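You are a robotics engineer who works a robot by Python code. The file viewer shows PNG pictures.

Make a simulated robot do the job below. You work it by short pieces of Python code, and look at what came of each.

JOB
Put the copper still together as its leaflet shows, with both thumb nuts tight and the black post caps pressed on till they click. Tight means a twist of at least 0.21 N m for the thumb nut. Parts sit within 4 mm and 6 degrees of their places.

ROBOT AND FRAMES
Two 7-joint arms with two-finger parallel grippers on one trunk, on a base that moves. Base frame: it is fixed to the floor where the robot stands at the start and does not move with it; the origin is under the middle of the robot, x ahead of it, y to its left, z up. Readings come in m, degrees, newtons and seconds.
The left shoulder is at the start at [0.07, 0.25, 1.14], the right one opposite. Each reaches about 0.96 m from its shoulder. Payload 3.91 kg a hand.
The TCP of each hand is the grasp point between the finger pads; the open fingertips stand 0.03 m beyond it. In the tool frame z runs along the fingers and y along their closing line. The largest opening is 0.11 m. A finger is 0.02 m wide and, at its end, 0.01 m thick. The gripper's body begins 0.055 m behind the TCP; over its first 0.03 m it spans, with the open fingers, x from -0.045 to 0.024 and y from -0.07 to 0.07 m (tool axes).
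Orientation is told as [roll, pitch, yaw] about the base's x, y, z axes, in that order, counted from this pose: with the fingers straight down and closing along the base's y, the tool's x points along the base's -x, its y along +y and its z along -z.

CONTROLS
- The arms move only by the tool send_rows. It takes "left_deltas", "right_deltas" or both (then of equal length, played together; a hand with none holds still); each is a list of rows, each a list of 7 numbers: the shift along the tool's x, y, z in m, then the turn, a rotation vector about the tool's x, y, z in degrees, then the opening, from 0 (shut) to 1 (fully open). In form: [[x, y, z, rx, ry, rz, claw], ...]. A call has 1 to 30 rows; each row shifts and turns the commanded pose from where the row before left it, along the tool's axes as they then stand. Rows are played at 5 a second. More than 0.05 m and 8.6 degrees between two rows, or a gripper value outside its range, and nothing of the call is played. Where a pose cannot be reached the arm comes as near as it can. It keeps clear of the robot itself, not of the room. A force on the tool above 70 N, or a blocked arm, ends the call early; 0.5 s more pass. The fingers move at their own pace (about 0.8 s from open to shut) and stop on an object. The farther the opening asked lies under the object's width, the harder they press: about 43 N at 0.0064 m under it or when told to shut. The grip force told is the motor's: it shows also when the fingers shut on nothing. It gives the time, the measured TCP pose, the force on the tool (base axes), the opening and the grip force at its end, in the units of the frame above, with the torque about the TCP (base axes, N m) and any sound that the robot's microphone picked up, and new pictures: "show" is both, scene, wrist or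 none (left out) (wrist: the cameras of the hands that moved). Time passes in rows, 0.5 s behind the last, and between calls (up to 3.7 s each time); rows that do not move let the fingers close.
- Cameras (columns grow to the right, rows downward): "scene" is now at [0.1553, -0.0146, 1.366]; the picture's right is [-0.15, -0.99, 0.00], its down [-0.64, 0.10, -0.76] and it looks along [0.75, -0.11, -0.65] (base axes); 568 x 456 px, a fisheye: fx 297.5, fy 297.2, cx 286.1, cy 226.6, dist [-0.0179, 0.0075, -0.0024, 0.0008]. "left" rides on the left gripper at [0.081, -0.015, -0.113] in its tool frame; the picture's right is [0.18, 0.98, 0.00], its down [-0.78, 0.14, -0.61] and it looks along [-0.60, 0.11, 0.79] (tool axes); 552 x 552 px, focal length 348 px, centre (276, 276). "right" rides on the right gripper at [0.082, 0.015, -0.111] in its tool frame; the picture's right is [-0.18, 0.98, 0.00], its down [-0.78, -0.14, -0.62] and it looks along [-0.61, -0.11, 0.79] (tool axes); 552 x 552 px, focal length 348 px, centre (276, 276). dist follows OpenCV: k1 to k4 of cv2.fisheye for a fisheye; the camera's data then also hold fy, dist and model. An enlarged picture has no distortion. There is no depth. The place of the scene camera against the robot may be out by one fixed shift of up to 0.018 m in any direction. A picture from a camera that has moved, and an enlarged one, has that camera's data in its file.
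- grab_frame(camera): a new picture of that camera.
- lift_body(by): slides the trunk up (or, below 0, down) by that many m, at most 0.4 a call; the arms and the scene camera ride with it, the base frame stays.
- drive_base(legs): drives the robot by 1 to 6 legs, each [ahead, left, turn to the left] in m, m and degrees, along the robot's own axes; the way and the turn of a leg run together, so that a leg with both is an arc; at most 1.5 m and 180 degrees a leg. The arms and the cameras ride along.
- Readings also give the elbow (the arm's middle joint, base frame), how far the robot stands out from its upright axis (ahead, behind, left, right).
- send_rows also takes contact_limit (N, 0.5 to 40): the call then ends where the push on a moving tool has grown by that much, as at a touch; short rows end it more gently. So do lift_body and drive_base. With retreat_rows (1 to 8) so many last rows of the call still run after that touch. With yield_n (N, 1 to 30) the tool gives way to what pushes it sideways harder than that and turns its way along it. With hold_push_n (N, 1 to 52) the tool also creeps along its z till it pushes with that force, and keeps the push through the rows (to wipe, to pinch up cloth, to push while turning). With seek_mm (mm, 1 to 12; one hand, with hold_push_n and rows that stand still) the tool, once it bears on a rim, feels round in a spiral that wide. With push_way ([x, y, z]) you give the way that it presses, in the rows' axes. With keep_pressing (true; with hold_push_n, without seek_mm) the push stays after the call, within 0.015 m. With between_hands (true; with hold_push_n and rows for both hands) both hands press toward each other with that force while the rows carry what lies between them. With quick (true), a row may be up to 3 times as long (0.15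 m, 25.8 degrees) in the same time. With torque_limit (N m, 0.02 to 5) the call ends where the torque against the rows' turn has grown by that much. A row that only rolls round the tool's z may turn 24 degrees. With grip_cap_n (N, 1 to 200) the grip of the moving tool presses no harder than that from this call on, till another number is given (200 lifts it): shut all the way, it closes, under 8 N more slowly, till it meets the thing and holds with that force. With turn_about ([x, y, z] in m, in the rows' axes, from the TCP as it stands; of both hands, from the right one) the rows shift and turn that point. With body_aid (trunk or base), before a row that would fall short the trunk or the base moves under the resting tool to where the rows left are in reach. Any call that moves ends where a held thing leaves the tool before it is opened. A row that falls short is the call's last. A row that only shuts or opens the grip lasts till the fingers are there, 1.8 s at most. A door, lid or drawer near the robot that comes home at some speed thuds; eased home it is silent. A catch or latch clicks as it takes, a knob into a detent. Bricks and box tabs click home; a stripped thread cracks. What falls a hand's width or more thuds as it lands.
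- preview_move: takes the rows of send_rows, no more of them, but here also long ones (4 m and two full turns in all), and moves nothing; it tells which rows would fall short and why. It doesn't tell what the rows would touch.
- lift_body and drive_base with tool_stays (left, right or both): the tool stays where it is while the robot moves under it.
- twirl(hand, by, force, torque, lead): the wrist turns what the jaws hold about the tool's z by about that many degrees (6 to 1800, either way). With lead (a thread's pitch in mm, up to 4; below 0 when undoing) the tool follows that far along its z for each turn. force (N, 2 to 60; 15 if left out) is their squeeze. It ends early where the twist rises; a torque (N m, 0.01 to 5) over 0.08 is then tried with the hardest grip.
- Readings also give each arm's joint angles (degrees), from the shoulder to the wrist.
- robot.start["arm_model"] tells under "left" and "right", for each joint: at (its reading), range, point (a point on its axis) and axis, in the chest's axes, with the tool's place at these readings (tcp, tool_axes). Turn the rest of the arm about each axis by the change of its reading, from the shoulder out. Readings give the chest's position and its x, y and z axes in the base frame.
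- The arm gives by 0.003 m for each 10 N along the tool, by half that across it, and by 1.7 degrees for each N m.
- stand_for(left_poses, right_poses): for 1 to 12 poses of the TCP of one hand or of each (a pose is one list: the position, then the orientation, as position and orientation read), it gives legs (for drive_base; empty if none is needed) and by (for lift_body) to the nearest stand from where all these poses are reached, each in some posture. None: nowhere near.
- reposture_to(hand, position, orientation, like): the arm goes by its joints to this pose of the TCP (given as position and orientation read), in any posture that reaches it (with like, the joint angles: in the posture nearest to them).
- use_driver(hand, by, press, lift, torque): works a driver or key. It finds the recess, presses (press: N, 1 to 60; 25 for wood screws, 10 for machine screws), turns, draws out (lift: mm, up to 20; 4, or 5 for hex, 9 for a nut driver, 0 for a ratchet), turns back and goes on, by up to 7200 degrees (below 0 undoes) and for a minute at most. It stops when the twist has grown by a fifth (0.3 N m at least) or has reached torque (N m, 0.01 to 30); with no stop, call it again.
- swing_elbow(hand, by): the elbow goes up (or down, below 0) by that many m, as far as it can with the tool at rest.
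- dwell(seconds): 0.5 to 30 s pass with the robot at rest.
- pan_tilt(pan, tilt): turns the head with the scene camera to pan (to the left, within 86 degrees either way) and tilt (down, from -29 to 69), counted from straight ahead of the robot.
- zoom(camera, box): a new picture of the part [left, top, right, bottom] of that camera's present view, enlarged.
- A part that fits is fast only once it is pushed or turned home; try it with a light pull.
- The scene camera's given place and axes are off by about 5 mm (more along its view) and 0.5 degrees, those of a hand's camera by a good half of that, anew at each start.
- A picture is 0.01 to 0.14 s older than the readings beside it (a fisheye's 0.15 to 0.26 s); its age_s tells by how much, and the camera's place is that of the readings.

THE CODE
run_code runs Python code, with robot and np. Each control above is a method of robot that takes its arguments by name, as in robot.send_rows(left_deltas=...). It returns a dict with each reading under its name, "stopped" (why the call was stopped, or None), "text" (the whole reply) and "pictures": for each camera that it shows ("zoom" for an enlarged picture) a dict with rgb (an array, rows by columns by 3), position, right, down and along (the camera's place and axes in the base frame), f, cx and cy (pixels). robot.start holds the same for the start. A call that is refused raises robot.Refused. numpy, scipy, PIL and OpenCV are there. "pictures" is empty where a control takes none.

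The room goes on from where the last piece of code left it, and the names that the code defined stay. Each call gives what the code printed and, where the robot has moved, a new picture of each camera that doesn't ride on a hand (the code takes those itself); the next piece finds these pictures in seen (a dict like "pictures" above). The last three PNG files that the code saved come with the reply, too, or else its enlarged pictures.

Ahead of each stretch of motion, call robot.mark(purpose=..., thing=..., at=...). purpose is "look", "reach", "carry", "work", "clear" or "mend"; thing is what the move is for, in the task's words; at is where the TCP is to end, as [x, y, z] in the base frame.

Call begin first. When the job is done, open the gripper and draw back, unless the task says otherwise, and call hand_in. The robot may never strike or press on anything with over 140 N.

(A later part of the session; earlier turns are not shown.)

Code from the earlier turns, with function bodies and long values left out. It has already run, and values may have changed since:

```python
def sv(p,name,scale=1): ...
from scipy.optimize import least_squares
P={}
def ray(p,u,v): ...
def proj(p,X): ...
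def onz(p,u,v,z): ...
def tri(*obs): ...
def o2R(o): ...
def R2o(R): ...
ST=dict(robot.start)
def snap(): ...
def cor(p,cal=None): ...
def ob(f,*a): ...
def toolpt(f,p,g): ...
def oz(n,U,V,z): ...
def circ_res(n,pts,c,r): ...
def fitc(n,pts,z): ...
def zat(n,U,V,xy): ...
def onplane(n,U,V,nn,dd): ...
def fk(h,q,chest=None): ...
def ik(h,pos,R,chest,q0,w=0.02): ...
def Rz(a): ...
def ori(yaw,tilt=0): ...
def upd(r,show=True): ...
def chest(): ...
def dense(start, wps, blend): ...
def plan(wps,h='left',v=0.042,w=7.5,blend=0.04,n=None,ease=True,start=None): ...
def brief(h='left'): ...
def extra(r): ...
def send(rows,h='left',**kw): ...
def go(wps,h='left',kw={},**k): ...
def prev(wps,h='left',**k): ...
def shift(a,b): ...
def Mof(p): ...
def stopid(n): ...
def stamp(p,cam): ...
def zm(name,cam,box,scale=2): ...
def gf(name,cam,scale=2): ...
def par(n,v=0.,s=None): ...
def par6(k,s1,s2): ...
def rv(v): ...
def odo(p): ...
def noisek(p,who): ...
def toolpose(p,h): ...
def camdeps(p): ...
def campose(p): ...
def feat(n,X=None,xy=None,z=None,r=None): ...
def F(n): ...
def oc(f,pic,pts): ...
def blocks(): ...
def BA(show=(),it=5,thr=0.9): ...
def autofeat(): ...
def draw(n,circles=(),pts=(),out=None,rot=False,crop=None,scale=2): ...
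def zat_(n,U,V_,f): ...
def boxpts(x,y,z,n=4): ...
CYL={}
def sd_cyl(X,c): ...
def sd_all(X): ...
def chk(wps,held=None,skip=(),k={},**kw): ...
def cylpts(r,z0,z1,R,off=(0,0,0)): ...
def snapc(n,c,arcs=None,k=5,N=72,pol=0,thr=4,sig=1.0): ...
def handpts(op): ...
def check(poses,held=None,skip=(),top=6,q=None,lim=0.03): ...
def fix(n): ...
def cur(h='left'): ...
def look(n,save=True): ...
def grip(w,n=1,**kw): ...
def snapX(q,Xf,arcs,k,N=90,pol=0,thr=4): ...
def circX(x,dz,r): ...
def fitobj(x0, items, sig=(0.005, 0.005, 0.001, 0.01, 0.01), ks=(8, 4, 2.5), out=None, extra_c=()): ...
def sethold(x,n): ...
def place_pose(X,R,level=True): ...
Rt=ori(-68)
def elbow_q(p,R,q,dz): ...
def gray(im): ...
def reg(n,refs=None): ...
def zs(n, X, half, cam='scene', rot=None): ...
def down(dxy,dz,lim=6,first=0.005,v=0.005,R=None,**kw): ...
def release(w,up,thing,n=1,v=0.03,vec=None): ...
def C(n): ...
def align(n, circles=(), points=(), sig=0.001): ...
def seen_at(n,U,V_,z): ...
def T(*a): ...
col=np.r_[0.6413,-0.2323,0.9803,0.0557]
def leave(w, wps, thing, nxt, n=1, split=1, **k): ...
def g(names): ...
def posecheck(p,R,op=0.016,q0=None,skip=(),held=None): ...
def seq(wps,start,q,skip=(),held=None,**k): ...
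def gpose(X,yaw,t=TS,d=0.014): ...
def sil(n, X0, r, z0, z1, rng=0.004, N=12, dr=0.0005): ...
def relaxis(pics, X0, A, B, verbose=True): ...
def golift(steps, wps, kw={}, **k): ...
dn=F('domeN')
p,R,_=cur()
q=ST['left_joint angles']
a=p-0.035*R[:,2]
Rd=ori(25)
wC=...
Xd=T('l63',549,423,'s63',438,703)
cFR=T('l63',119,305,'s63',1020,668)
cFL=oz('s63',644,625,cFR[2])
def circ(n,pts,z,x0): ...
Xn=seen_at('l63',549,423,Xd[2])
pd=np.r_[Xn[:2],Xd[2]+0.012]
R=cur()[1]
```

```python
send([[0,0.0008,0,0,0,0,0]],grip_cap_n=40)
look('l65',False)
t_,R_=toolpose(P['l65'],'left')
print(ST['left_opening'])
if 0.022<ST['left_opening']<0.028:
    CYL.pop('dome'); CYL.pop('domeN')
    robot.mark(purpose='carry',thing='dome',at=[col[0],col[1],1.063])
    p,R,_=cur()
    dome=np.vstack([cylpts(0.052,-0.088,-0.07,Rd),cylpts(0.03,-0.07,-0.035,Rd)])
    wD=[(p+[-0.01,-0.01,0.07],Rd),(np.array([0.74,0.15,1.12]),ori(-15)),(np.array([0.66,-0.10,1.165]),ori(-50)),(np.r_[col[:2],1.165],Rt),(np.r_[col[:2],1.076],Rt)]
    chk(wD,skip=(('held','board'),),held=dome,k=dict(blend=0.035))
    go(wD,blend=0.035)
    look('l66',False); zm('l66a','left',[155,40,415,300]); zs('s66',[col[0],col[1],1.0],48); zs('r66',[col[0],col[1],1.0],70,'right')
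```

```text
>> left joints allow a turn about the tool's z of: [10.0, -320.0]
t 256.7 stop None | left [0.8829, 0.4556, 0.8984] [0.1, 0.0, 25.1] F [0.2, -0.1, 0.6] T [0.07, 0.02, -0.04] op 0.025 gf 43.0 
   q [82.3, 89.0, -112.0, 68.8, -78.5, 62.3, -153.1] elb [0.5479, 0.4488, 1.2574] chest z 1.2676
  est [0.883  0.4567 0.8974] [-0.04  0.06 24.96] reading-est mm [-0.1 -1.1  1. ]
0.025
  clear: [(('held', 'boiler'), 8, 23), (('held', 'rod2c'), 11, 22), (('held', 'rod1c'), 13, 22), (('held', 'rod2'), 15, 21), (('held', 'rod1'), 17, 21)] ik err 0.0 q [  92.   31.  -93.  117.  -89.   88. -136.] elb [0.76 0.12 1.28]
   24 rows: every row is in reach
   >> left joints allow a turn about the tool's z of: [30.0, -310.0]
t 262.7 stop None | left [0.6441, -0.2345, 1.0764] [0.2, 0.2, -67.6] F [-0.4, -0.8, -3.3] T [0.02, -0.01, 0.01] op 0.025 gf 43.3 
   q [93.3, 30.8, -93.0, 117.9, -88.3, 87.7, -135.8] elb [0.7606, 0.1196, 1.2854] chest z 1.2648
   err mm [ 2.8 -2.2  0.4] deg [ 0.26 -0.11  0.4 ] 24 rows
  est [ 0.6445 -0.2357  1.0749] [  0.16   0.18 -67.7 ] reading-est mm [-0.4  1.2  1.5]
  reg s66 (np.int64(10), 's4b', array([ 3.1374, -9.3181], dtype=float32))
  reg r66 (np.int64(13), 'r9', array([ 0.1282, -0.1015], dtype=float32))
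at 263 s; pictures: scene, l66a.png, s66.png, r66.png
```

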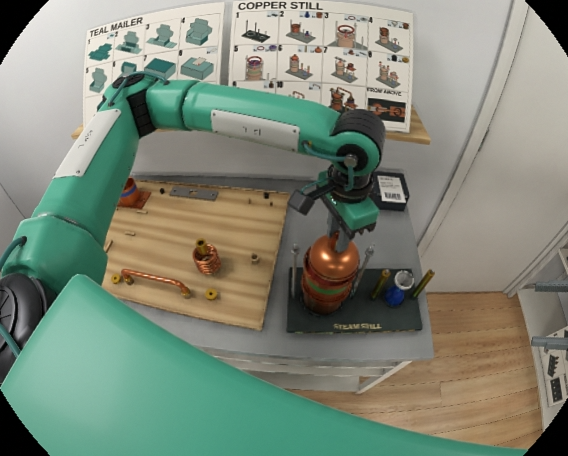

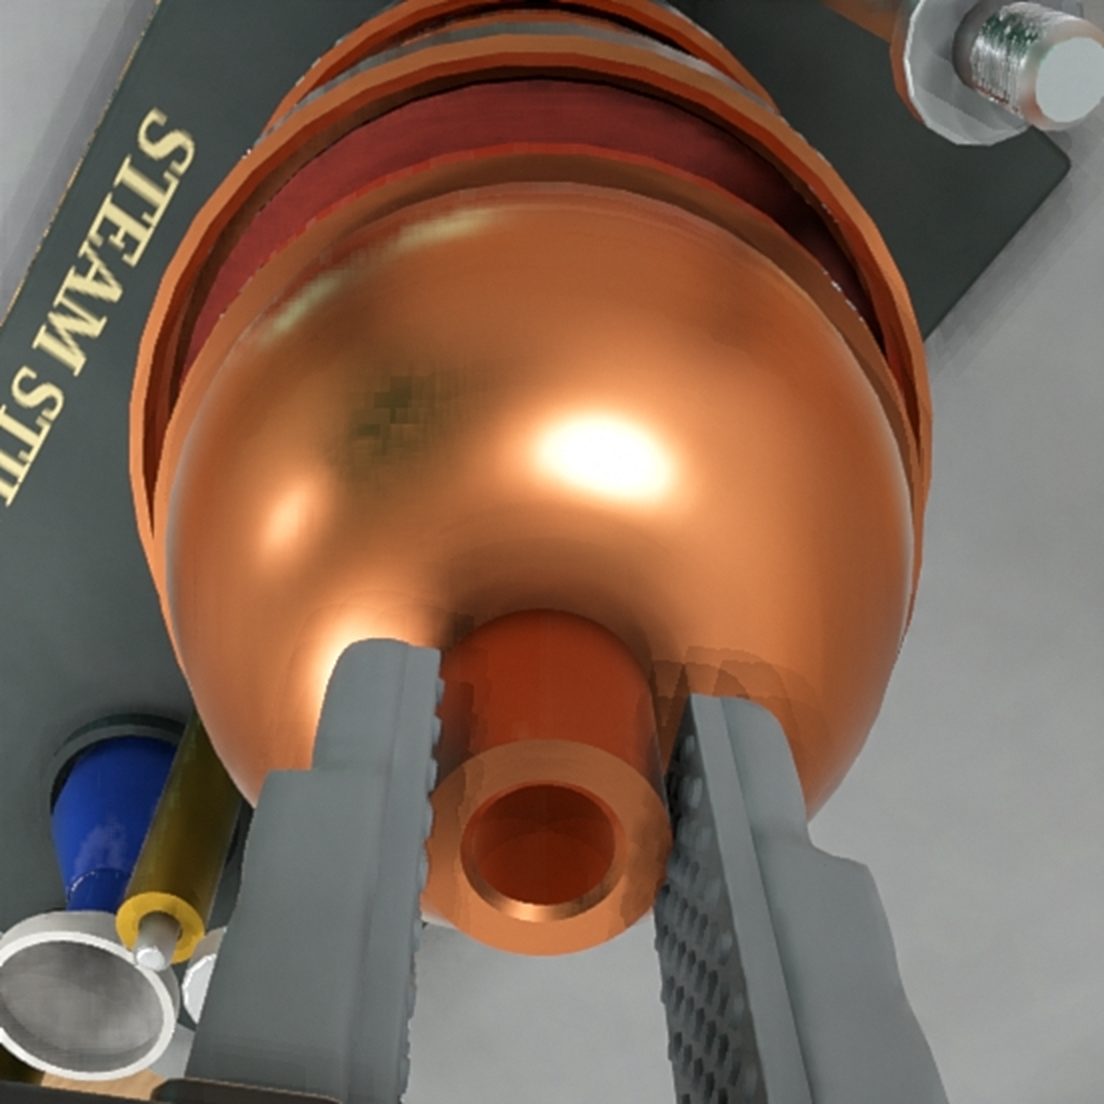

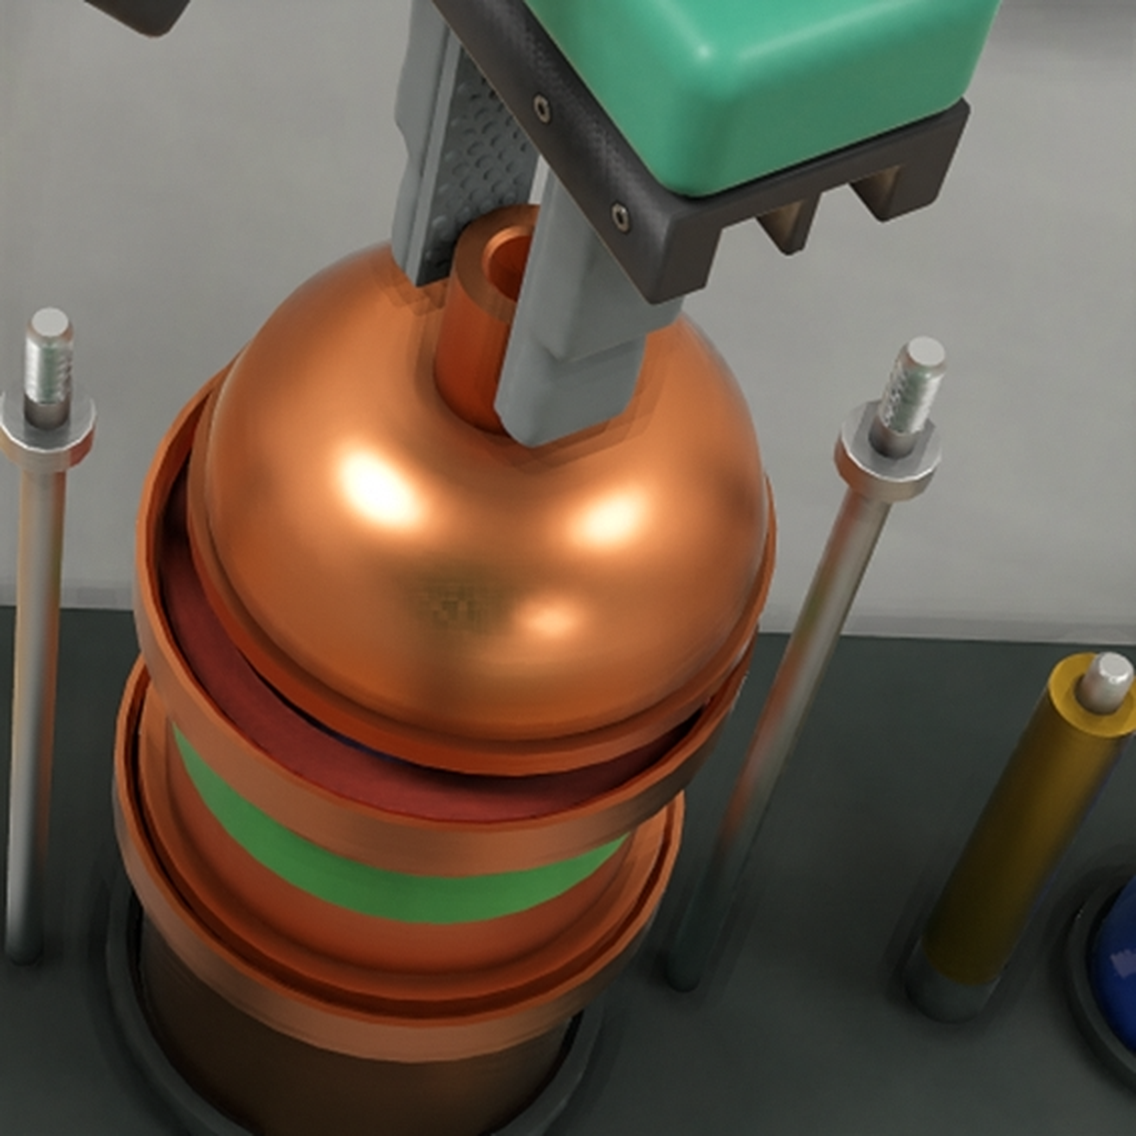

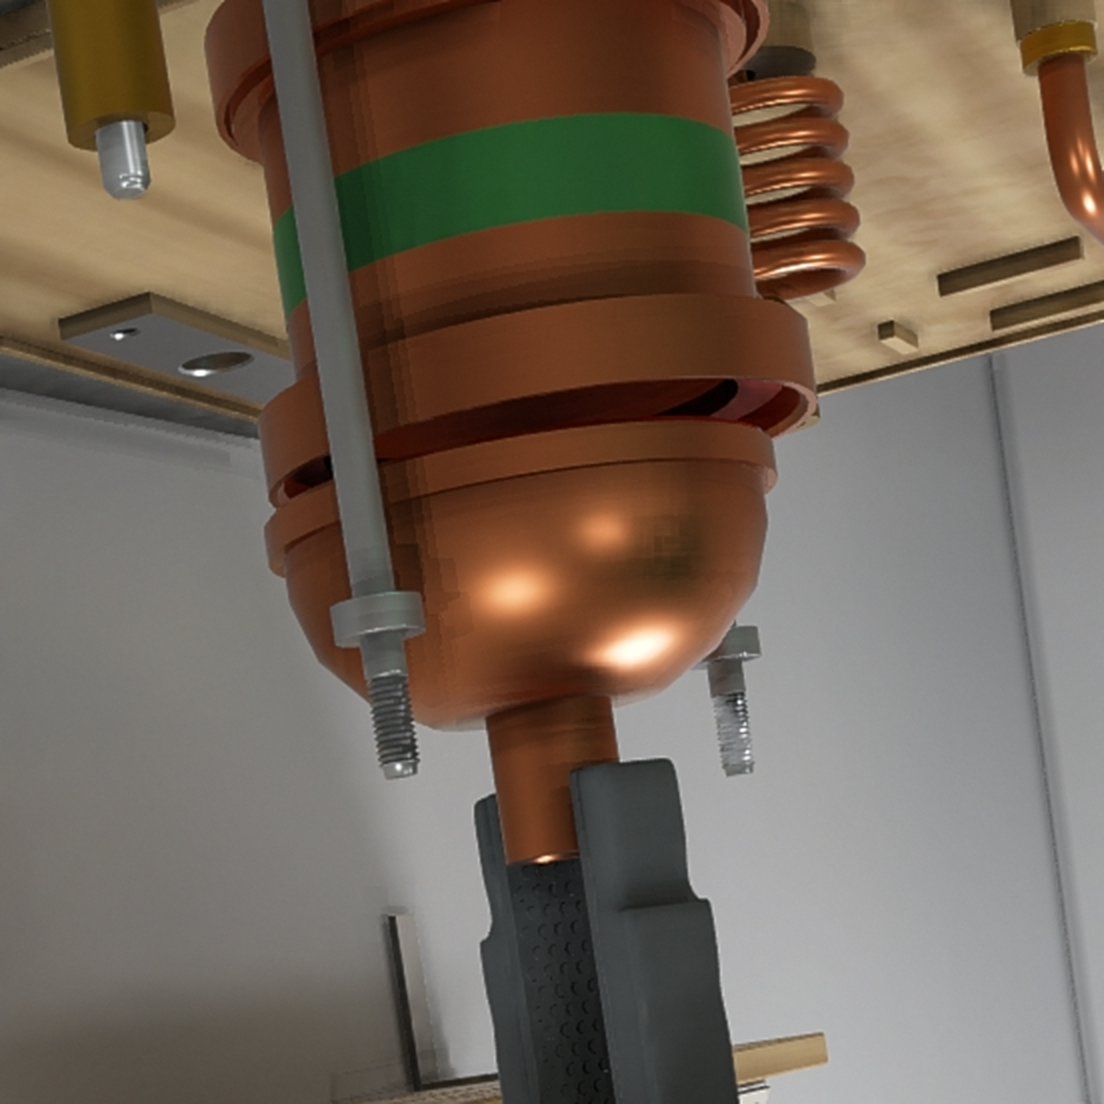

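```python
align('l66a',[(col,[(130,420),(932,420),(540,33),(250,152),(830,148)])],[('rod1',1069,80)])
align('s66',[(col,[(135,580),(470,826),(260,753),(640,783)])],[('rod1',50,322),('rod2',926,352),('post1',1112,665)])
align('r66',[(col,[(270,490),(816,398),(680,378),(480,405)])],[('post1',128,190),('rod2',400,771),('rod1',738,771)])
t,R=toolpose(P['l66'],'left')
xd=fitobj(t+[0,0,-0.088],[('l66a',0,0.0519,[(550,142),(300,228),(800,243)],'pts'),('l66a',0.0745,0.0129,[(545,740),(545,954),(428,845),(671,850)],'pts'),
 ('s66',0,0.0519,[(510,775),(380,750),(250,660),(700,705),(187,520)],'pts'),('s66',0.0745,0.0129,[(454,255),(520,205),(490,310)],'pts'),
 ('r66',0,0.0519,[(500,437),(660,419),(760,432),(300,492),(265,535)],'pts'),('r66',0.0745,0.0129,[(507,862)],'pts')],sig=(0.005,0.005,0.003,0.02,0.02),extra_c=[col])
print((xd[:3]-col[:3])*1e3)
```

```text
align l66a [-0.1  0.7  0.3] rms 2.47
  align s66 [ 0.5 -0.7 -1.1] rms 1.39
  align r66 [-0.1 -0.4 -0. ] rms 0.99
  fit [ 0.6452 -0.2373  0.9864] tilt [-0.12  0.19] sd [0.5 0.3 0.3] [0.3 0.4] n [3, 4, 5, 3, 5, 1] rms 2.06
[ 3.8562 -4.9819  6.0578]
at 263 s; pictures: l66a.png, s66.png, r66.png
```

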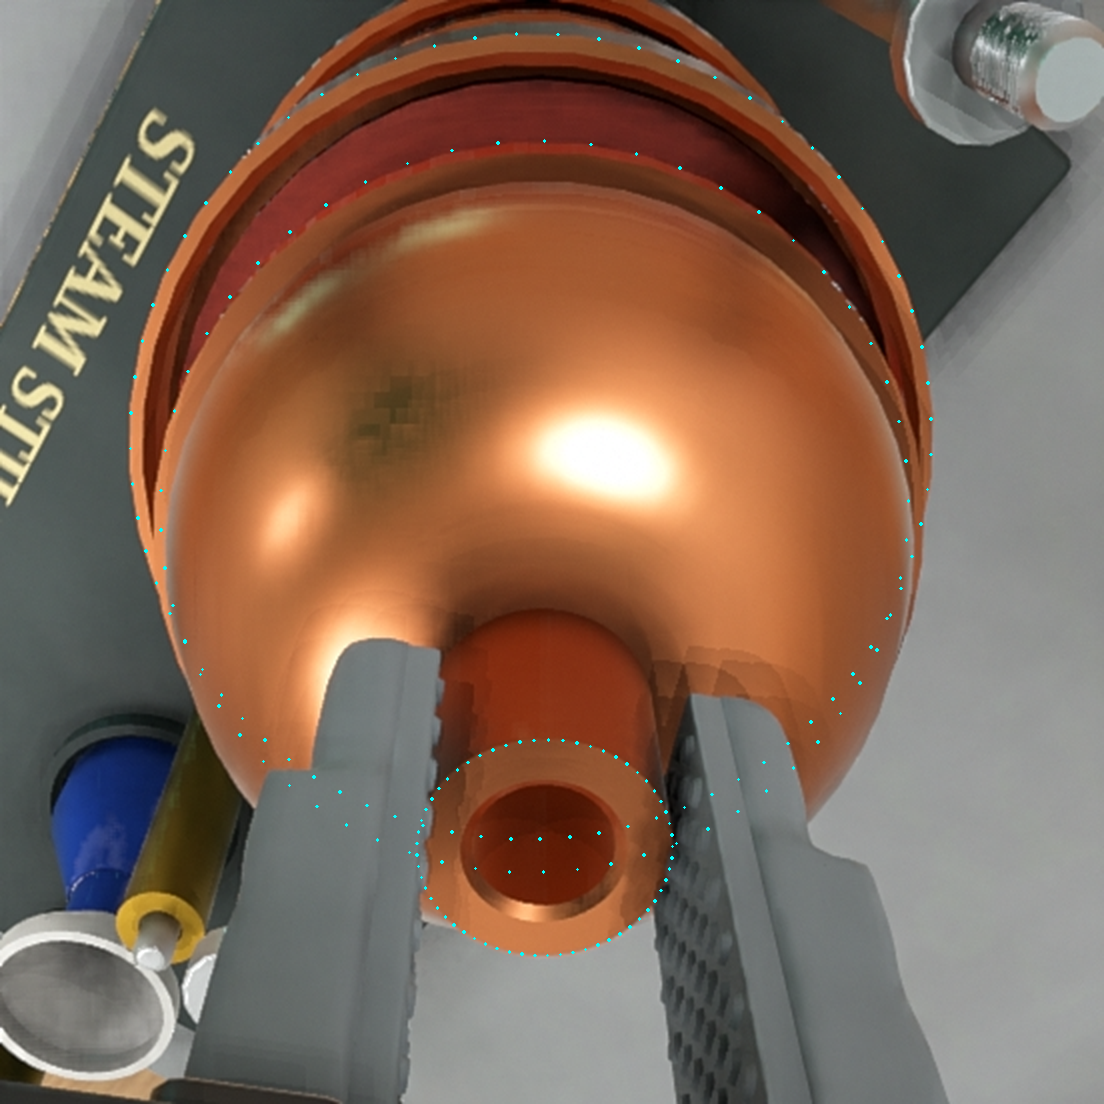

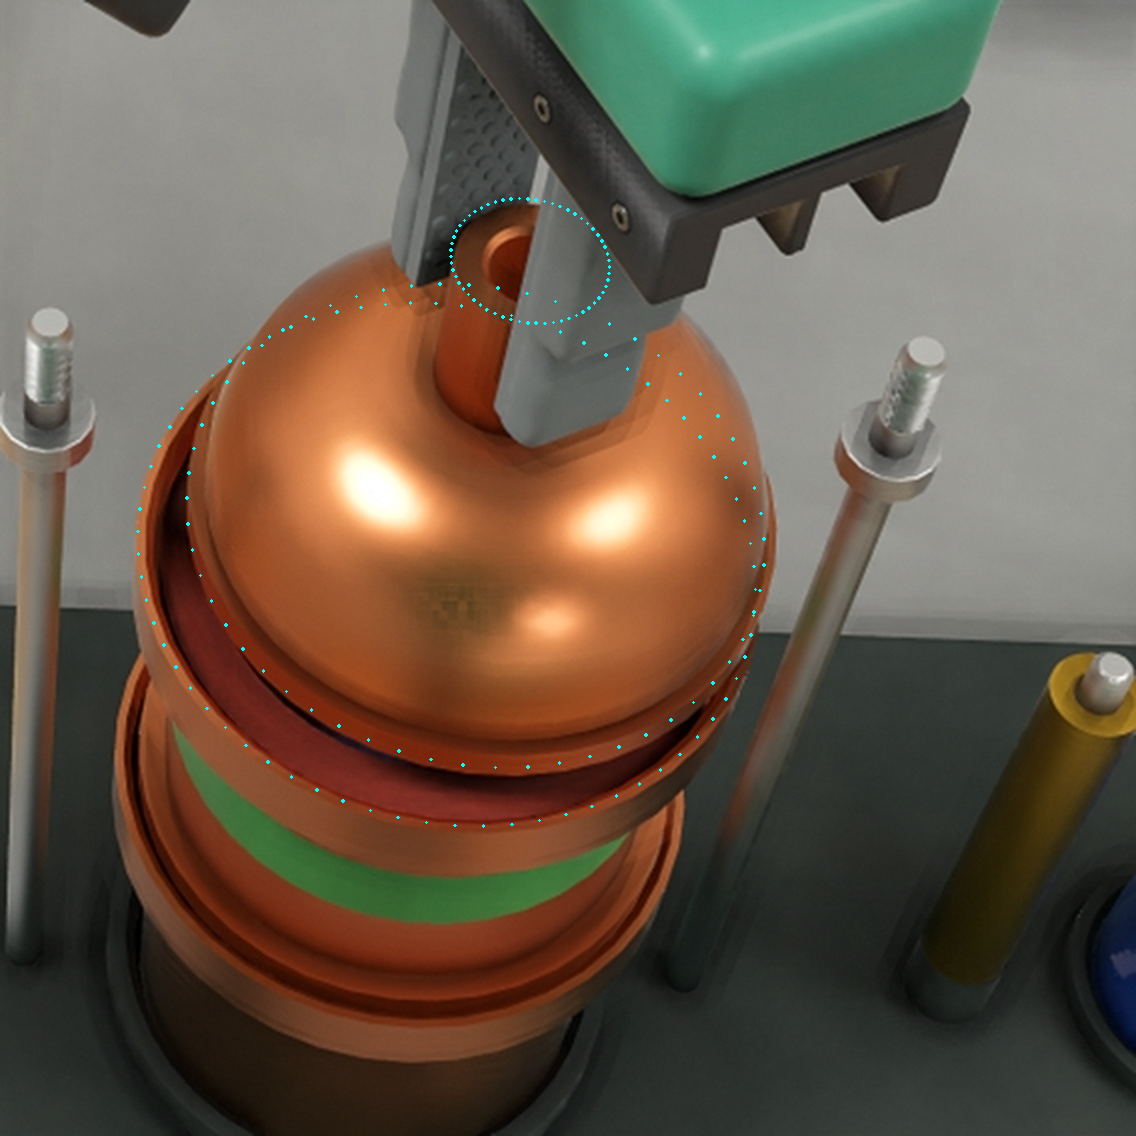

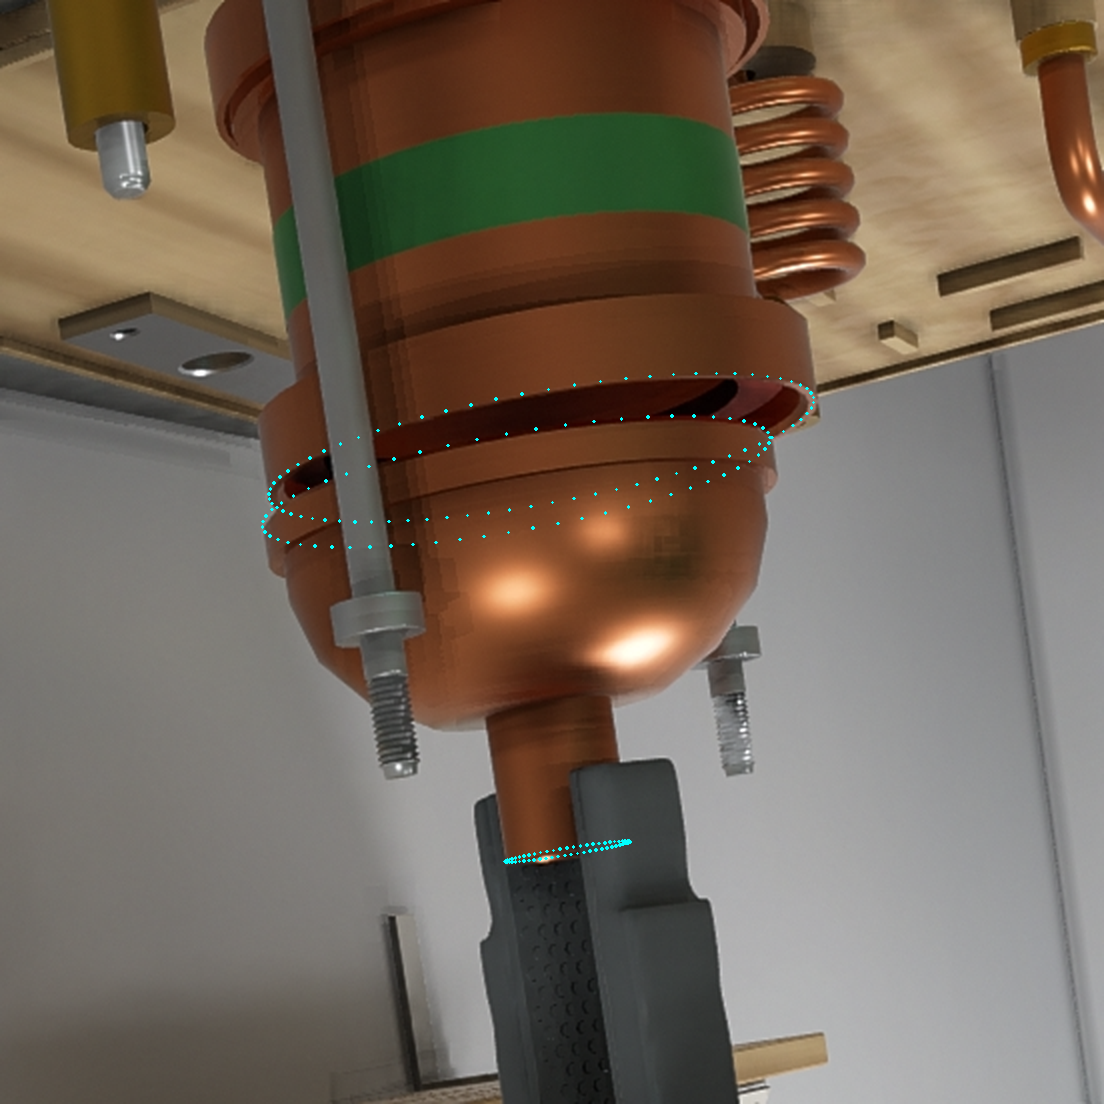

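```python
p,R,_=cur()
go([(p+[-0.0036,0.0047,-0.0035],R)],v=0.004,ease=False,kw=dict(contact_limit=5))
look('l67',False); zm('l67a','left',[155,40,415,300]); zs('s67',[col[0],col[1],1.0],48); zs('r67',[col[0],col[1],1.0],70,'right')
```

```text
>> left joints allow a turn about the tool's z of: [30.0, -310.0]
t 263.5 stop None | left [0.6399, -0.2292, 1.0732] [0.2, 0.2, -67.6] F [0.0, 0.8, -3.2] T [-0.01, 0.0, 0.0] op 0.025 gf 43.3 
   q [93.0, 31.3, -93.2, 119.1, -88.8, 87.5, -135.1] elb [0.7561, 0.1234, 1.2846] chest z 1.2648
   err mm [-1.   1.8  1.8] deg [ 0.03 -0.03  0.1 ] 2 rows
  est [ 0.6403 -0.231   1.0717] [  0.2    0.12 -67.78] reading-est mm [-0.4  1.8  1.5]
  reg s67 (np.int64(9), 's9', array([  4.6548, -11.2598], dtype=float32))
  reg r67 (np.int64(17), 'r9', array([-0.264 , -0.2059], dtype=float32))
at 263 s; pictures: scene, l67a.png, s67.png, r67.png
```

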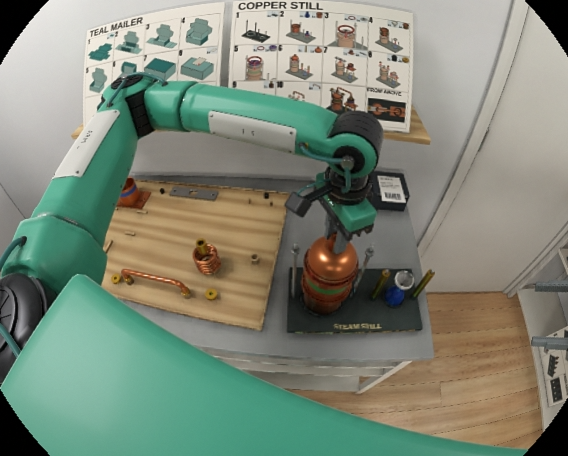

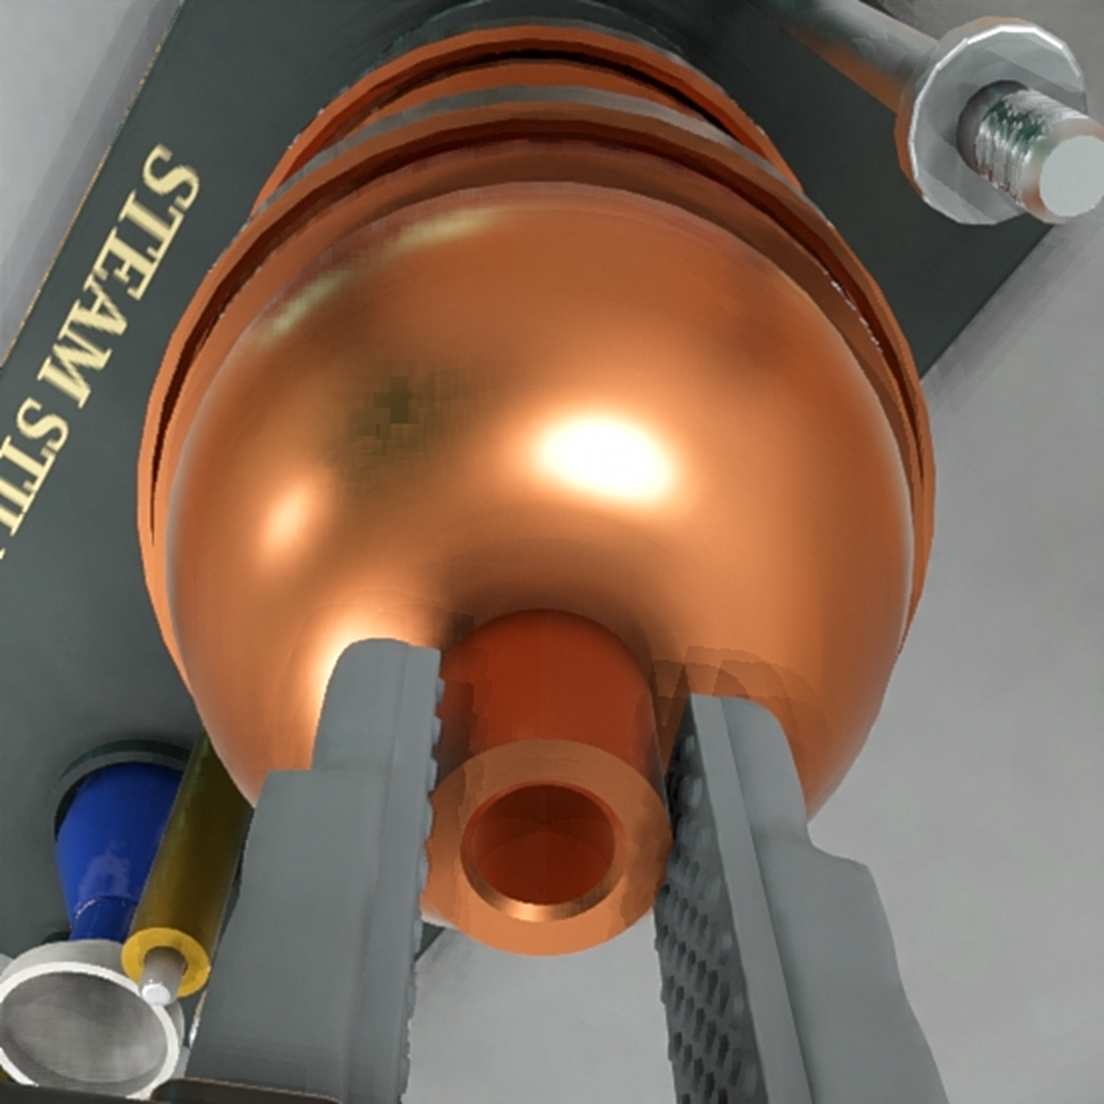

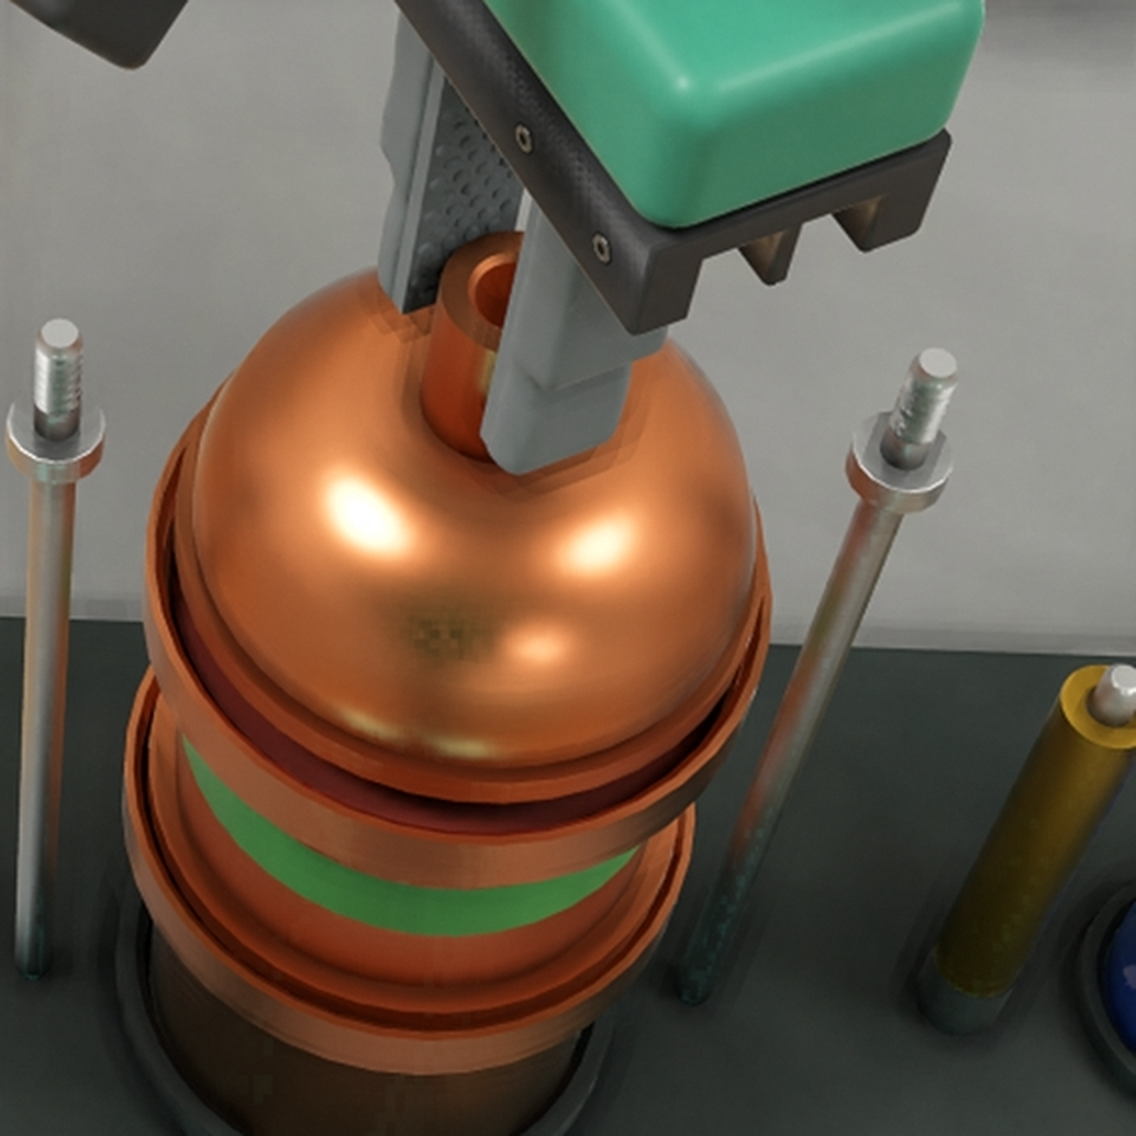

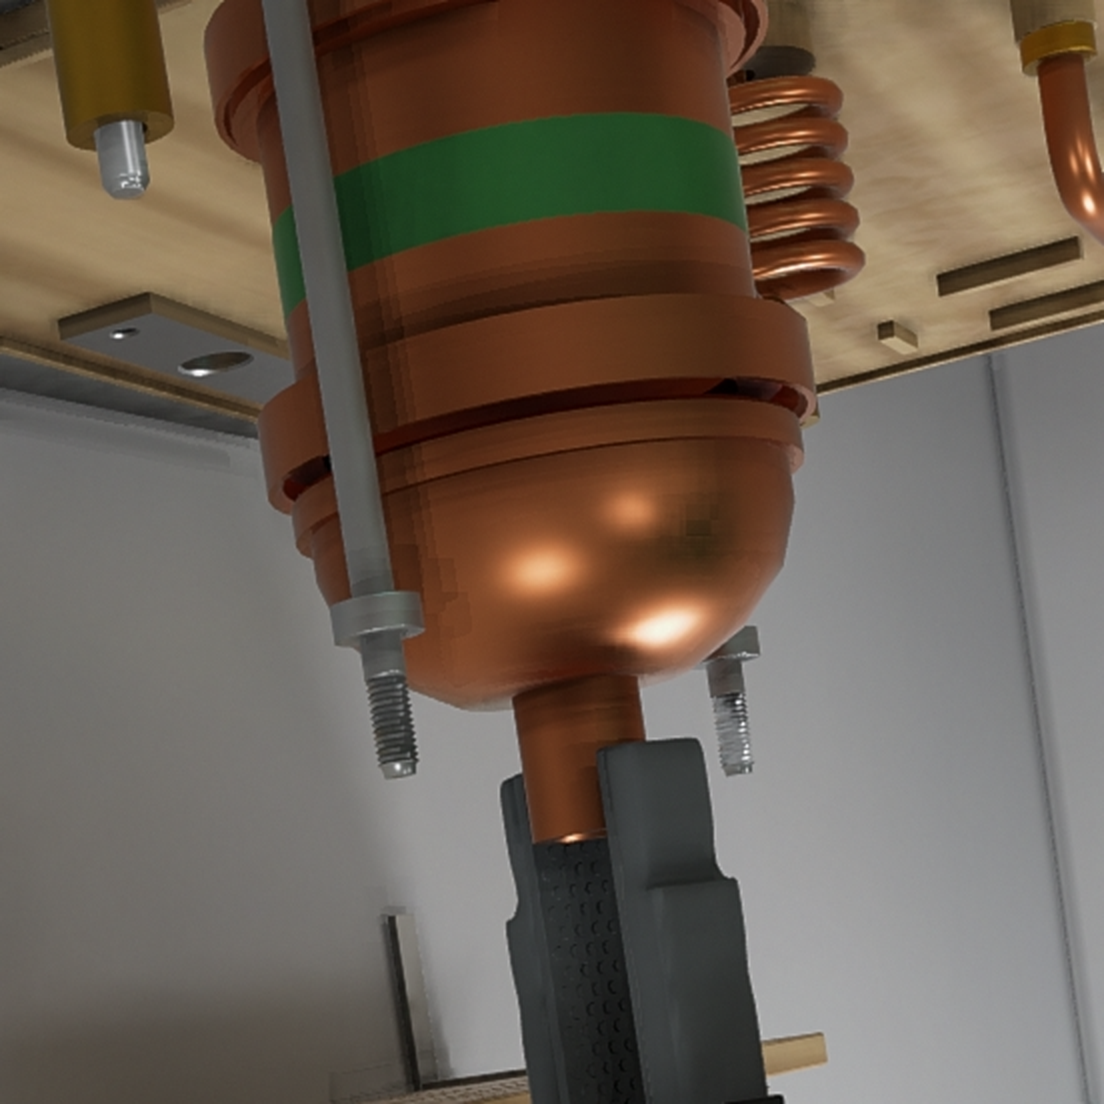

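```python
p0=cur()[0]
down((0.0,-0.0002),0.014,lim=7,first=0.003,v=0.003)
look('l68',False); print((cur()[0]-p0)*1e3); zs('s68',[col[0],col[1],1.0],48); zs('r68',[col[0],col[1],1.0],70,'right')
```

```text
>> left joints allow a turn about the tool's z of: [30.0, -300.0]
   >> stopped in row 5 (left hand): the force on the tool changed by as much as was asked; the commanded pose now lies on the row's line, as far along as the tool got
t 265.1 stop stopped in row 5 (left hand): the force on the tool changed by as much as was asked; the commanded pose now lies on the row's line, as far along as the tool got | left [0.6413, -0.2298, 1.0655] [0.1, -0.1, -67.7] F [-0.1, -0.7, -0.4] T [-0.04, 0.03, 0.05] op 0.025 gf 43.4 
   q [92.1, 31.3, -93.6, 118.8, -89.8, 86.9, -135.4] elb [0.7576, 0.1226, 1.2761] chest z 1.2647
   err mm [1.  1.4 7.8] deg [-0.24  0.01  0.08] 5 rows
  est [ 0.6409 -0.2306  1.0636] [  0.03   0.06 -67.81] reading-est mm [0.4 0.8 1.9]
[ 0.599   0.4385 -8.0591]
  reg s68 (np.int64(11), 's9', array([  4.5965, -11.5806], dtype=float32))
  reg r68 (np.int64(21), 'r9', array([-0.0594,  0.1681], dtype=float32))
at 265 s; pictures: scene, s68.png, r68.png
```

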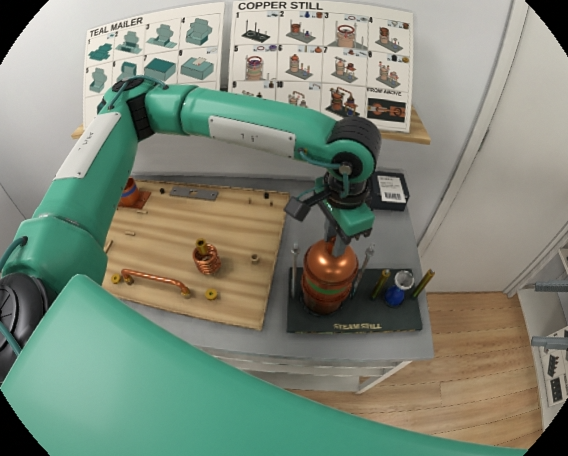

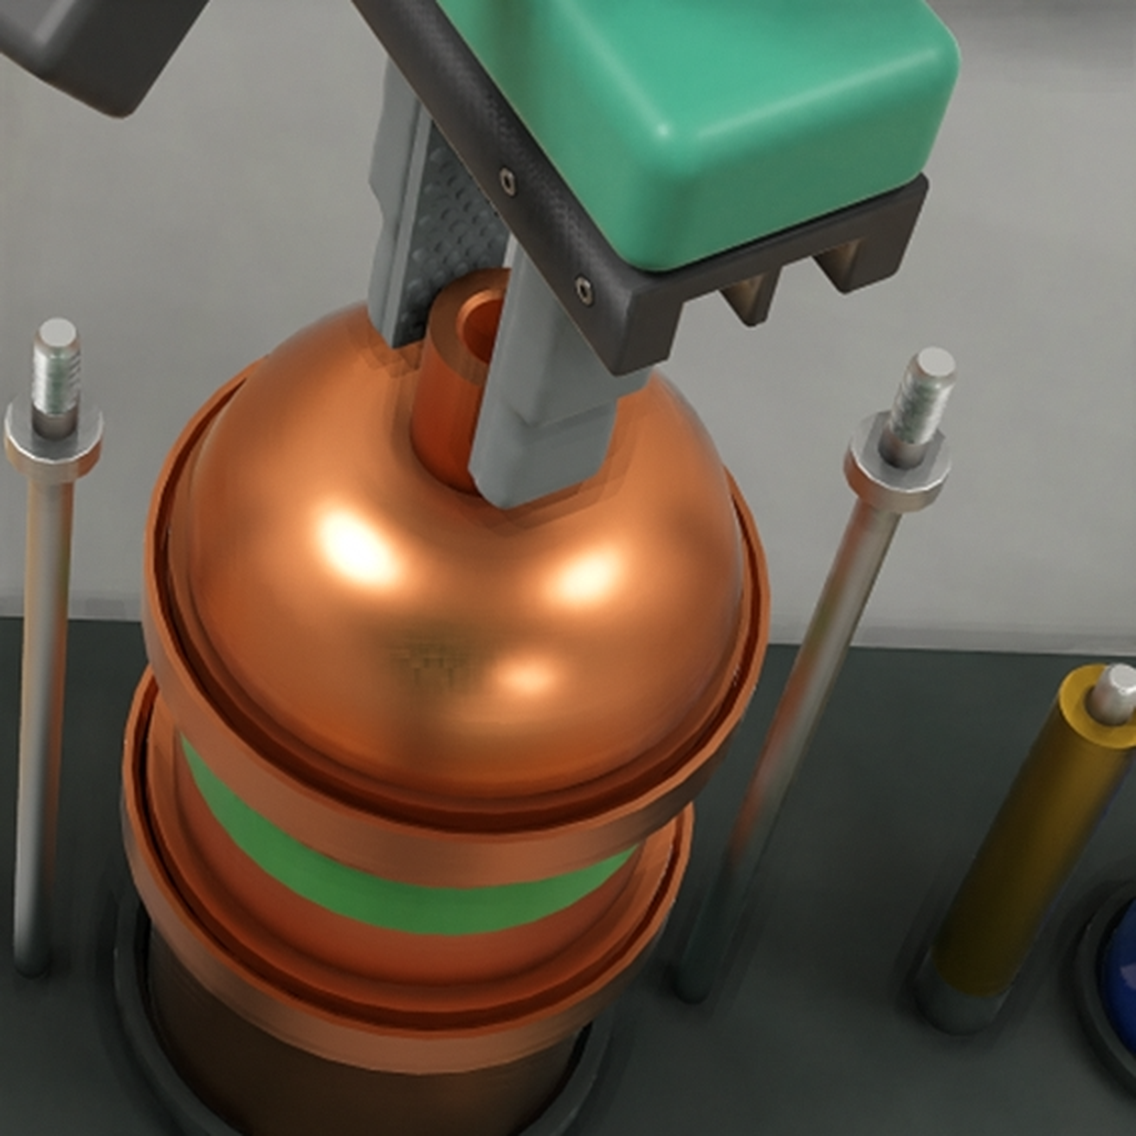

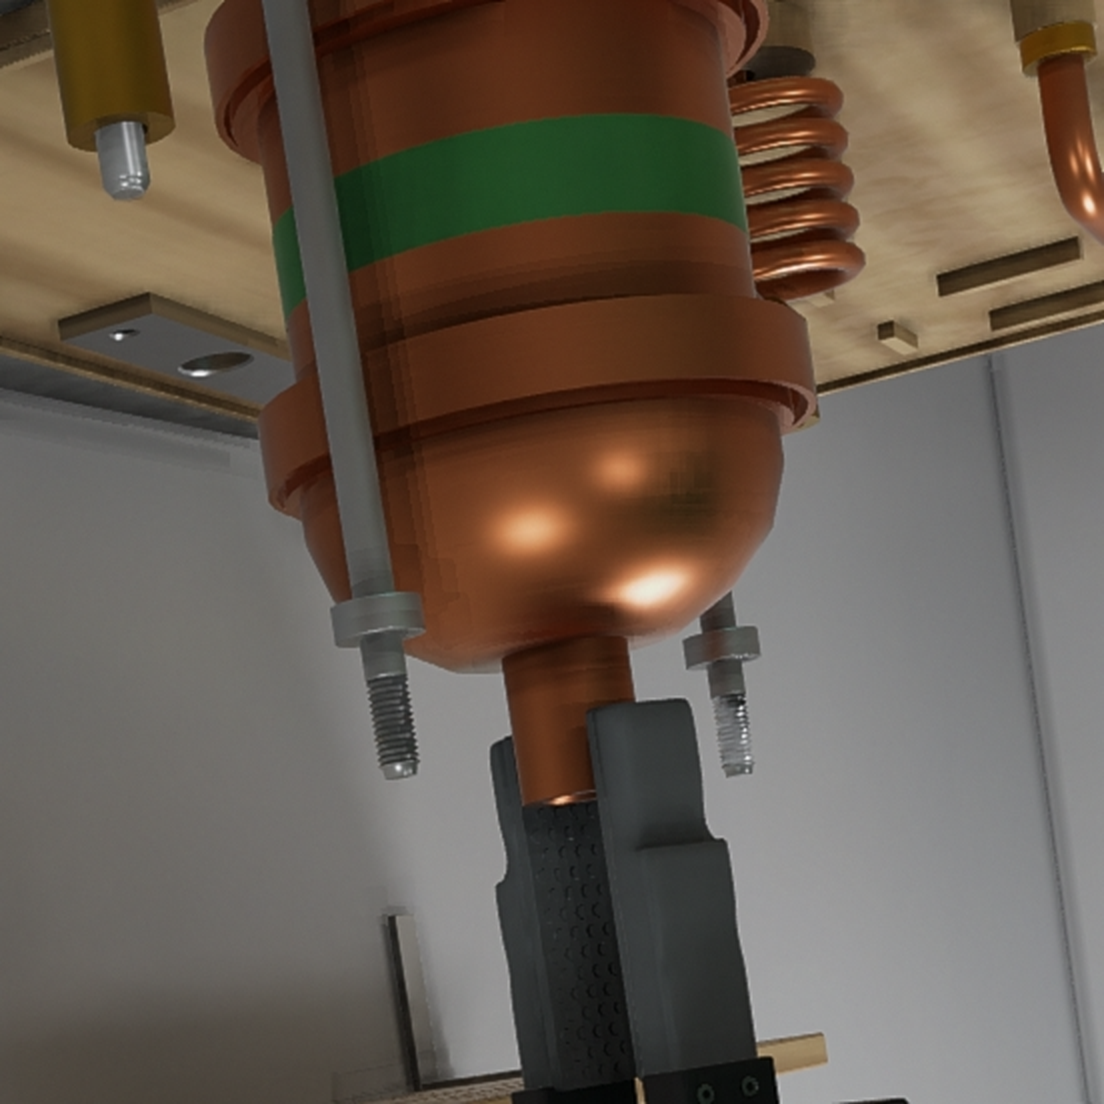

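```python
CYL['dome']=[col[0],col[1],0.05,0.98,1.005]; CYL['dome2']=[col[0],col[1],0.035,0.98,1.022]; CYL['domeN']=[col[0],col[1],0.013,0.98,1.05]
for z in(0.812,):
    for n,pts in(('s63',[(644,625),(1020,668),(1123,508),(1038,581)]),('l63',[(119,305),(24,456),(99,410)]),('l64',[(86,334),(65,445)])):
        print(n,[oz(n,u,v,z)[:2].round(4).tolist() for u,v in pts])
for z in(0.875,0.88,0.885,0.89): circ('s63',[(672,445),(921,375),(820,339),(760,486),(850,455),(720,375)],z,[1.01,0.4,0.04])
cupX=np.array([1.014,0.401,0.885])
p,R,_=cur(); q=ST['left_joint angles']
for yc,tc in((-10,32),(5,32),(15,32)):
  pc,Rc=gpose(cupX+[0,0,-0.014],yc,tc,0.014)
  wC=[(p+[0,0,0.04],Rt,0.04),(np.array([0.70,-0.05,1.10]),ori(-45,8),0.06),(np.array([0.82,0.30,1.02]),ori(yc-5,tc-4),0.1),(pc-0.06*Rc[:,2],Rc,0.105),(pc,Rc,0.1)]
  print(yc); _,_,q2=seq(wC,(p,R,0.04),q,skip=('cup','domeN'),blend=0.03)
  cup=np.vstack([cylpts(0.04,-0.07,0.0,Rc,off=(cupX-pc)),cylpts(0.08,-0.076,-0.072,Rc,off=(cupX-pc))])
  R3=ori(yc+7,tc); e3=np.r_[(F('post1')+F('post2'))[:2]/2,1.015]-R3@Rc.T@(cupX-pc)
  wD=[(pc+[-0.005,0,0.03],Rc),(pc+[-0.12,-0.02,0.09],Rc),(np.array([0.76,0.05,1.13]),Rc),(np.array([0.68,-0.25,1.16]),R3),(e3+[0,0,0.13],R3),(e3,R3)]
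  seq(wD,(pc,Rc,0.08),q2,skip=('cup',('held','board'),('held','post1'),('held','post2'),('held','spA'),('held','spB')),held=cup,blend=0.03)
```

```text
s63 [[0.9869, 0.4739], [0.9639, 0.3383], [1.0421, 0.3262], [1.0057, 0.3452]]
l63 [[0.9609, 0.3425], [1.04, 0.3284], [1.0039, 0.3465]]
l64 [[0.9625, 0.3418], [1.0056, 0.3451]]
  circ s63 0.875 [1.0253 0.4068 0.0373] [ 1.2  2.2 -1.1  0.5 -2.3 -0.7]
  circ s63 0.88 [1.0195 0.4023 0.037 ] [ 1.2  2.2 -1.1  0.5 -2.3 -0.7]
  circ s63 0.885 [1.0137 0.3979 0.0367] [ 1.2  2.2 -1.   0.5 -2.2 -0.6]
  circ s63 0.89 [1.008  0.3935 0.0364] [ 1.2  2.2 -1.   0.5 -2.2 -0.6]
-10
  clear: [(('finger', 'rod1'), 25, 3), (('finger', 'dome2'), 31, 0), (('wrist', 'shelf'), 32, 20)] ik err 18.2 q [  69.   82. -103.   69.  -90.   25. -170.] elb [0.58 0.42 1.24]
     n 23 min [  65.   31. -108.   69. -106.   25. -170.] max [  95.  109.  -91.  134.  -87.   89. -132.]
  clear: [(('held', 'rod2c'), 25, 26), (('held', 'rod2'), 27, 24), (('wrist', 'shelf'), 28, 0), (('held', 'rod1'), 28, 17), (('held', 'domeN'), 30, 19), (('finger', 'post1'), 31, 29)] ik err 17.1 q [  80.   -0.  -94.   97. -129.  103.  -63.] elb [ 0.71 -0.09  1.19]
     n 30 min [  68.   -0. -106.   71. -129.   27. -170.] max [ 89. 105. -76. 140. -90. 113. -63.]
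5
  clear: [(('finger', 'rod1'), 25, 3), (('finger', 'dome2'), 31, 0), (('wrist', 'shelf'), 31, 20)] ik err 0.0 q [  78.   81. -113.   68.  -93.   27. -154.] elb [0.59 0.42 1.24]
     n 23 min [  78.   31. -113.   68. -114.   27. -154.] max [  95.  108.  -91.  134.  -87.   89. -132.]
  clear: [(('held', 'rod2c'), 25, 26), (('held', 'rod2'), 27, 24), (('wrist', 'shelf'), 27, 0), (('held', 'rod1'), 28, 17), (('held', 'domeN'), 30, 19), (('finger', 'post1'), 33, 29)] ik err 0.0 q [  86.   -4. -100.   91. -117.  102.  -47.] elb [ 0.7  -0.12  1.24]
     n 30 min [  80.   -4. -112.   71. -124.   29. -154.] max [ 97. 104. -89. 139. -95. 112. -47.]
15
  clear: [(('finger', 'rod1'), 25, 3), (('wrist', 'shelf'), 26, 20), (('finger', 'dome2'), 31, 0)] ik err 0.0 q [  78.   80. -113.   69. -106.   31. -134.] elb [0.6  0.41 1.24]
     n 23 min [  78.   31. -113.   69. -120.   31. -137.] max [  95.  106.  -91.  134.  -86.   89. -125.]
  clear: [(('wrist', 'shelf'), 24, 0), (('held', 'rod2c'), 25, 26), (('held', 'rod2'), 27, 24), (('held', 'rod1'), 28, 17), (('held', 'domeN'), 30, 19)] ik err 0.0 q [  88.   -7. -101.   87. -112.  104.  -39.] elb [ 0.69 -0.13  1.25]
     n 30 min [  80.   -7. -112.   72. -127.   34. -134.] max [  99.  102.  -89.  138. -102.  113.  -39.]
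at 265 s; pictures: none, as the robot has not moved
```

```python
pc,Rc=gpose(cupX+[0,0,-0.014],5,32,0.014)
release(0.04,0.035,'dome')
look('l69')
robot.mark(purpose='reach',thing='condenser cup',at=pc.tolist())
p=cur()[0]
wC=[(p+[0.005,0.01,0.02],Rt,0.04),(np.array([0.70,-0.05,1.11]),ori(-45,8),0.06),(np.array([0.82,0.30,1.02]),ori(0,28),0.1),(pc-0.11*Rc[:,2],Rc,0.105),(pc-0.06*Rc[:,2],Rc,0.105)]
chk(wC,skip=('cup','domeN'),k=dict(blend=0.03))
go(wC,blend=0.03)
look('l70'); zs('s70',cupX-[0,0,0.03],30)
```

```text
>> left joints allow a turn about the tool's z of: [30.0, -310.0]
t 266.4 stop None | left [0.6398, -0.228, 1.1006] [0.1, 0.0, -67.7] F [0.0, 0.0, -0.5] T [0.02, 0.01, -0.02] op 0.0399 gf 0.1 
   q [94.8, 31.6, -90.9, 118.9, -85.8, 89.5, -135.5] elb [0.7584, 0.1255, 1.2923] chest z 1.2648
  est [ 0.6404 -0.2291  1.0989] [ -0.     0.13 -67.8 ] reading-est mm [-0.6  1.1  1.7]
  clear: [] ik err 0.0 q [  84.   89. -111.   79. -102.   34. -149.] elb [0.55 0.45 1.26]
   21 rows: every row is in reach
   >> left joints allow a turn about the tool's z of: [20.0, -320.0]
t 271.6 stop None | left [0.9777, 0.3971, 0.935] [-0.1, -31.8, 5.0] F [0.0, 0.3, 0.7] T [-0.01, 0.03, -0.03] op 0.1044 gf 0.1 
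   q [79.8, 90.1, -105.3, 80.3, -102.5, 35.6, -149.6] elb [0.5444, 0.4508, 1.2525] chest z 1.2606
   err mm [ 2.8 -0.5  1.2] deg [-0.1   0.19 -0.05] 21 rows
  est [0.9769 0.3971 0.9325] [ -0.03 -31.79   4.82] reading-est mm [0.8 0.  2.5]
  reg s70 (np.int64(2), 's4d', array([ -3.9544, -16.9287], dtype=float32))
at 272 s; pictures: scene, l69.png, l70.png, s70.png
```

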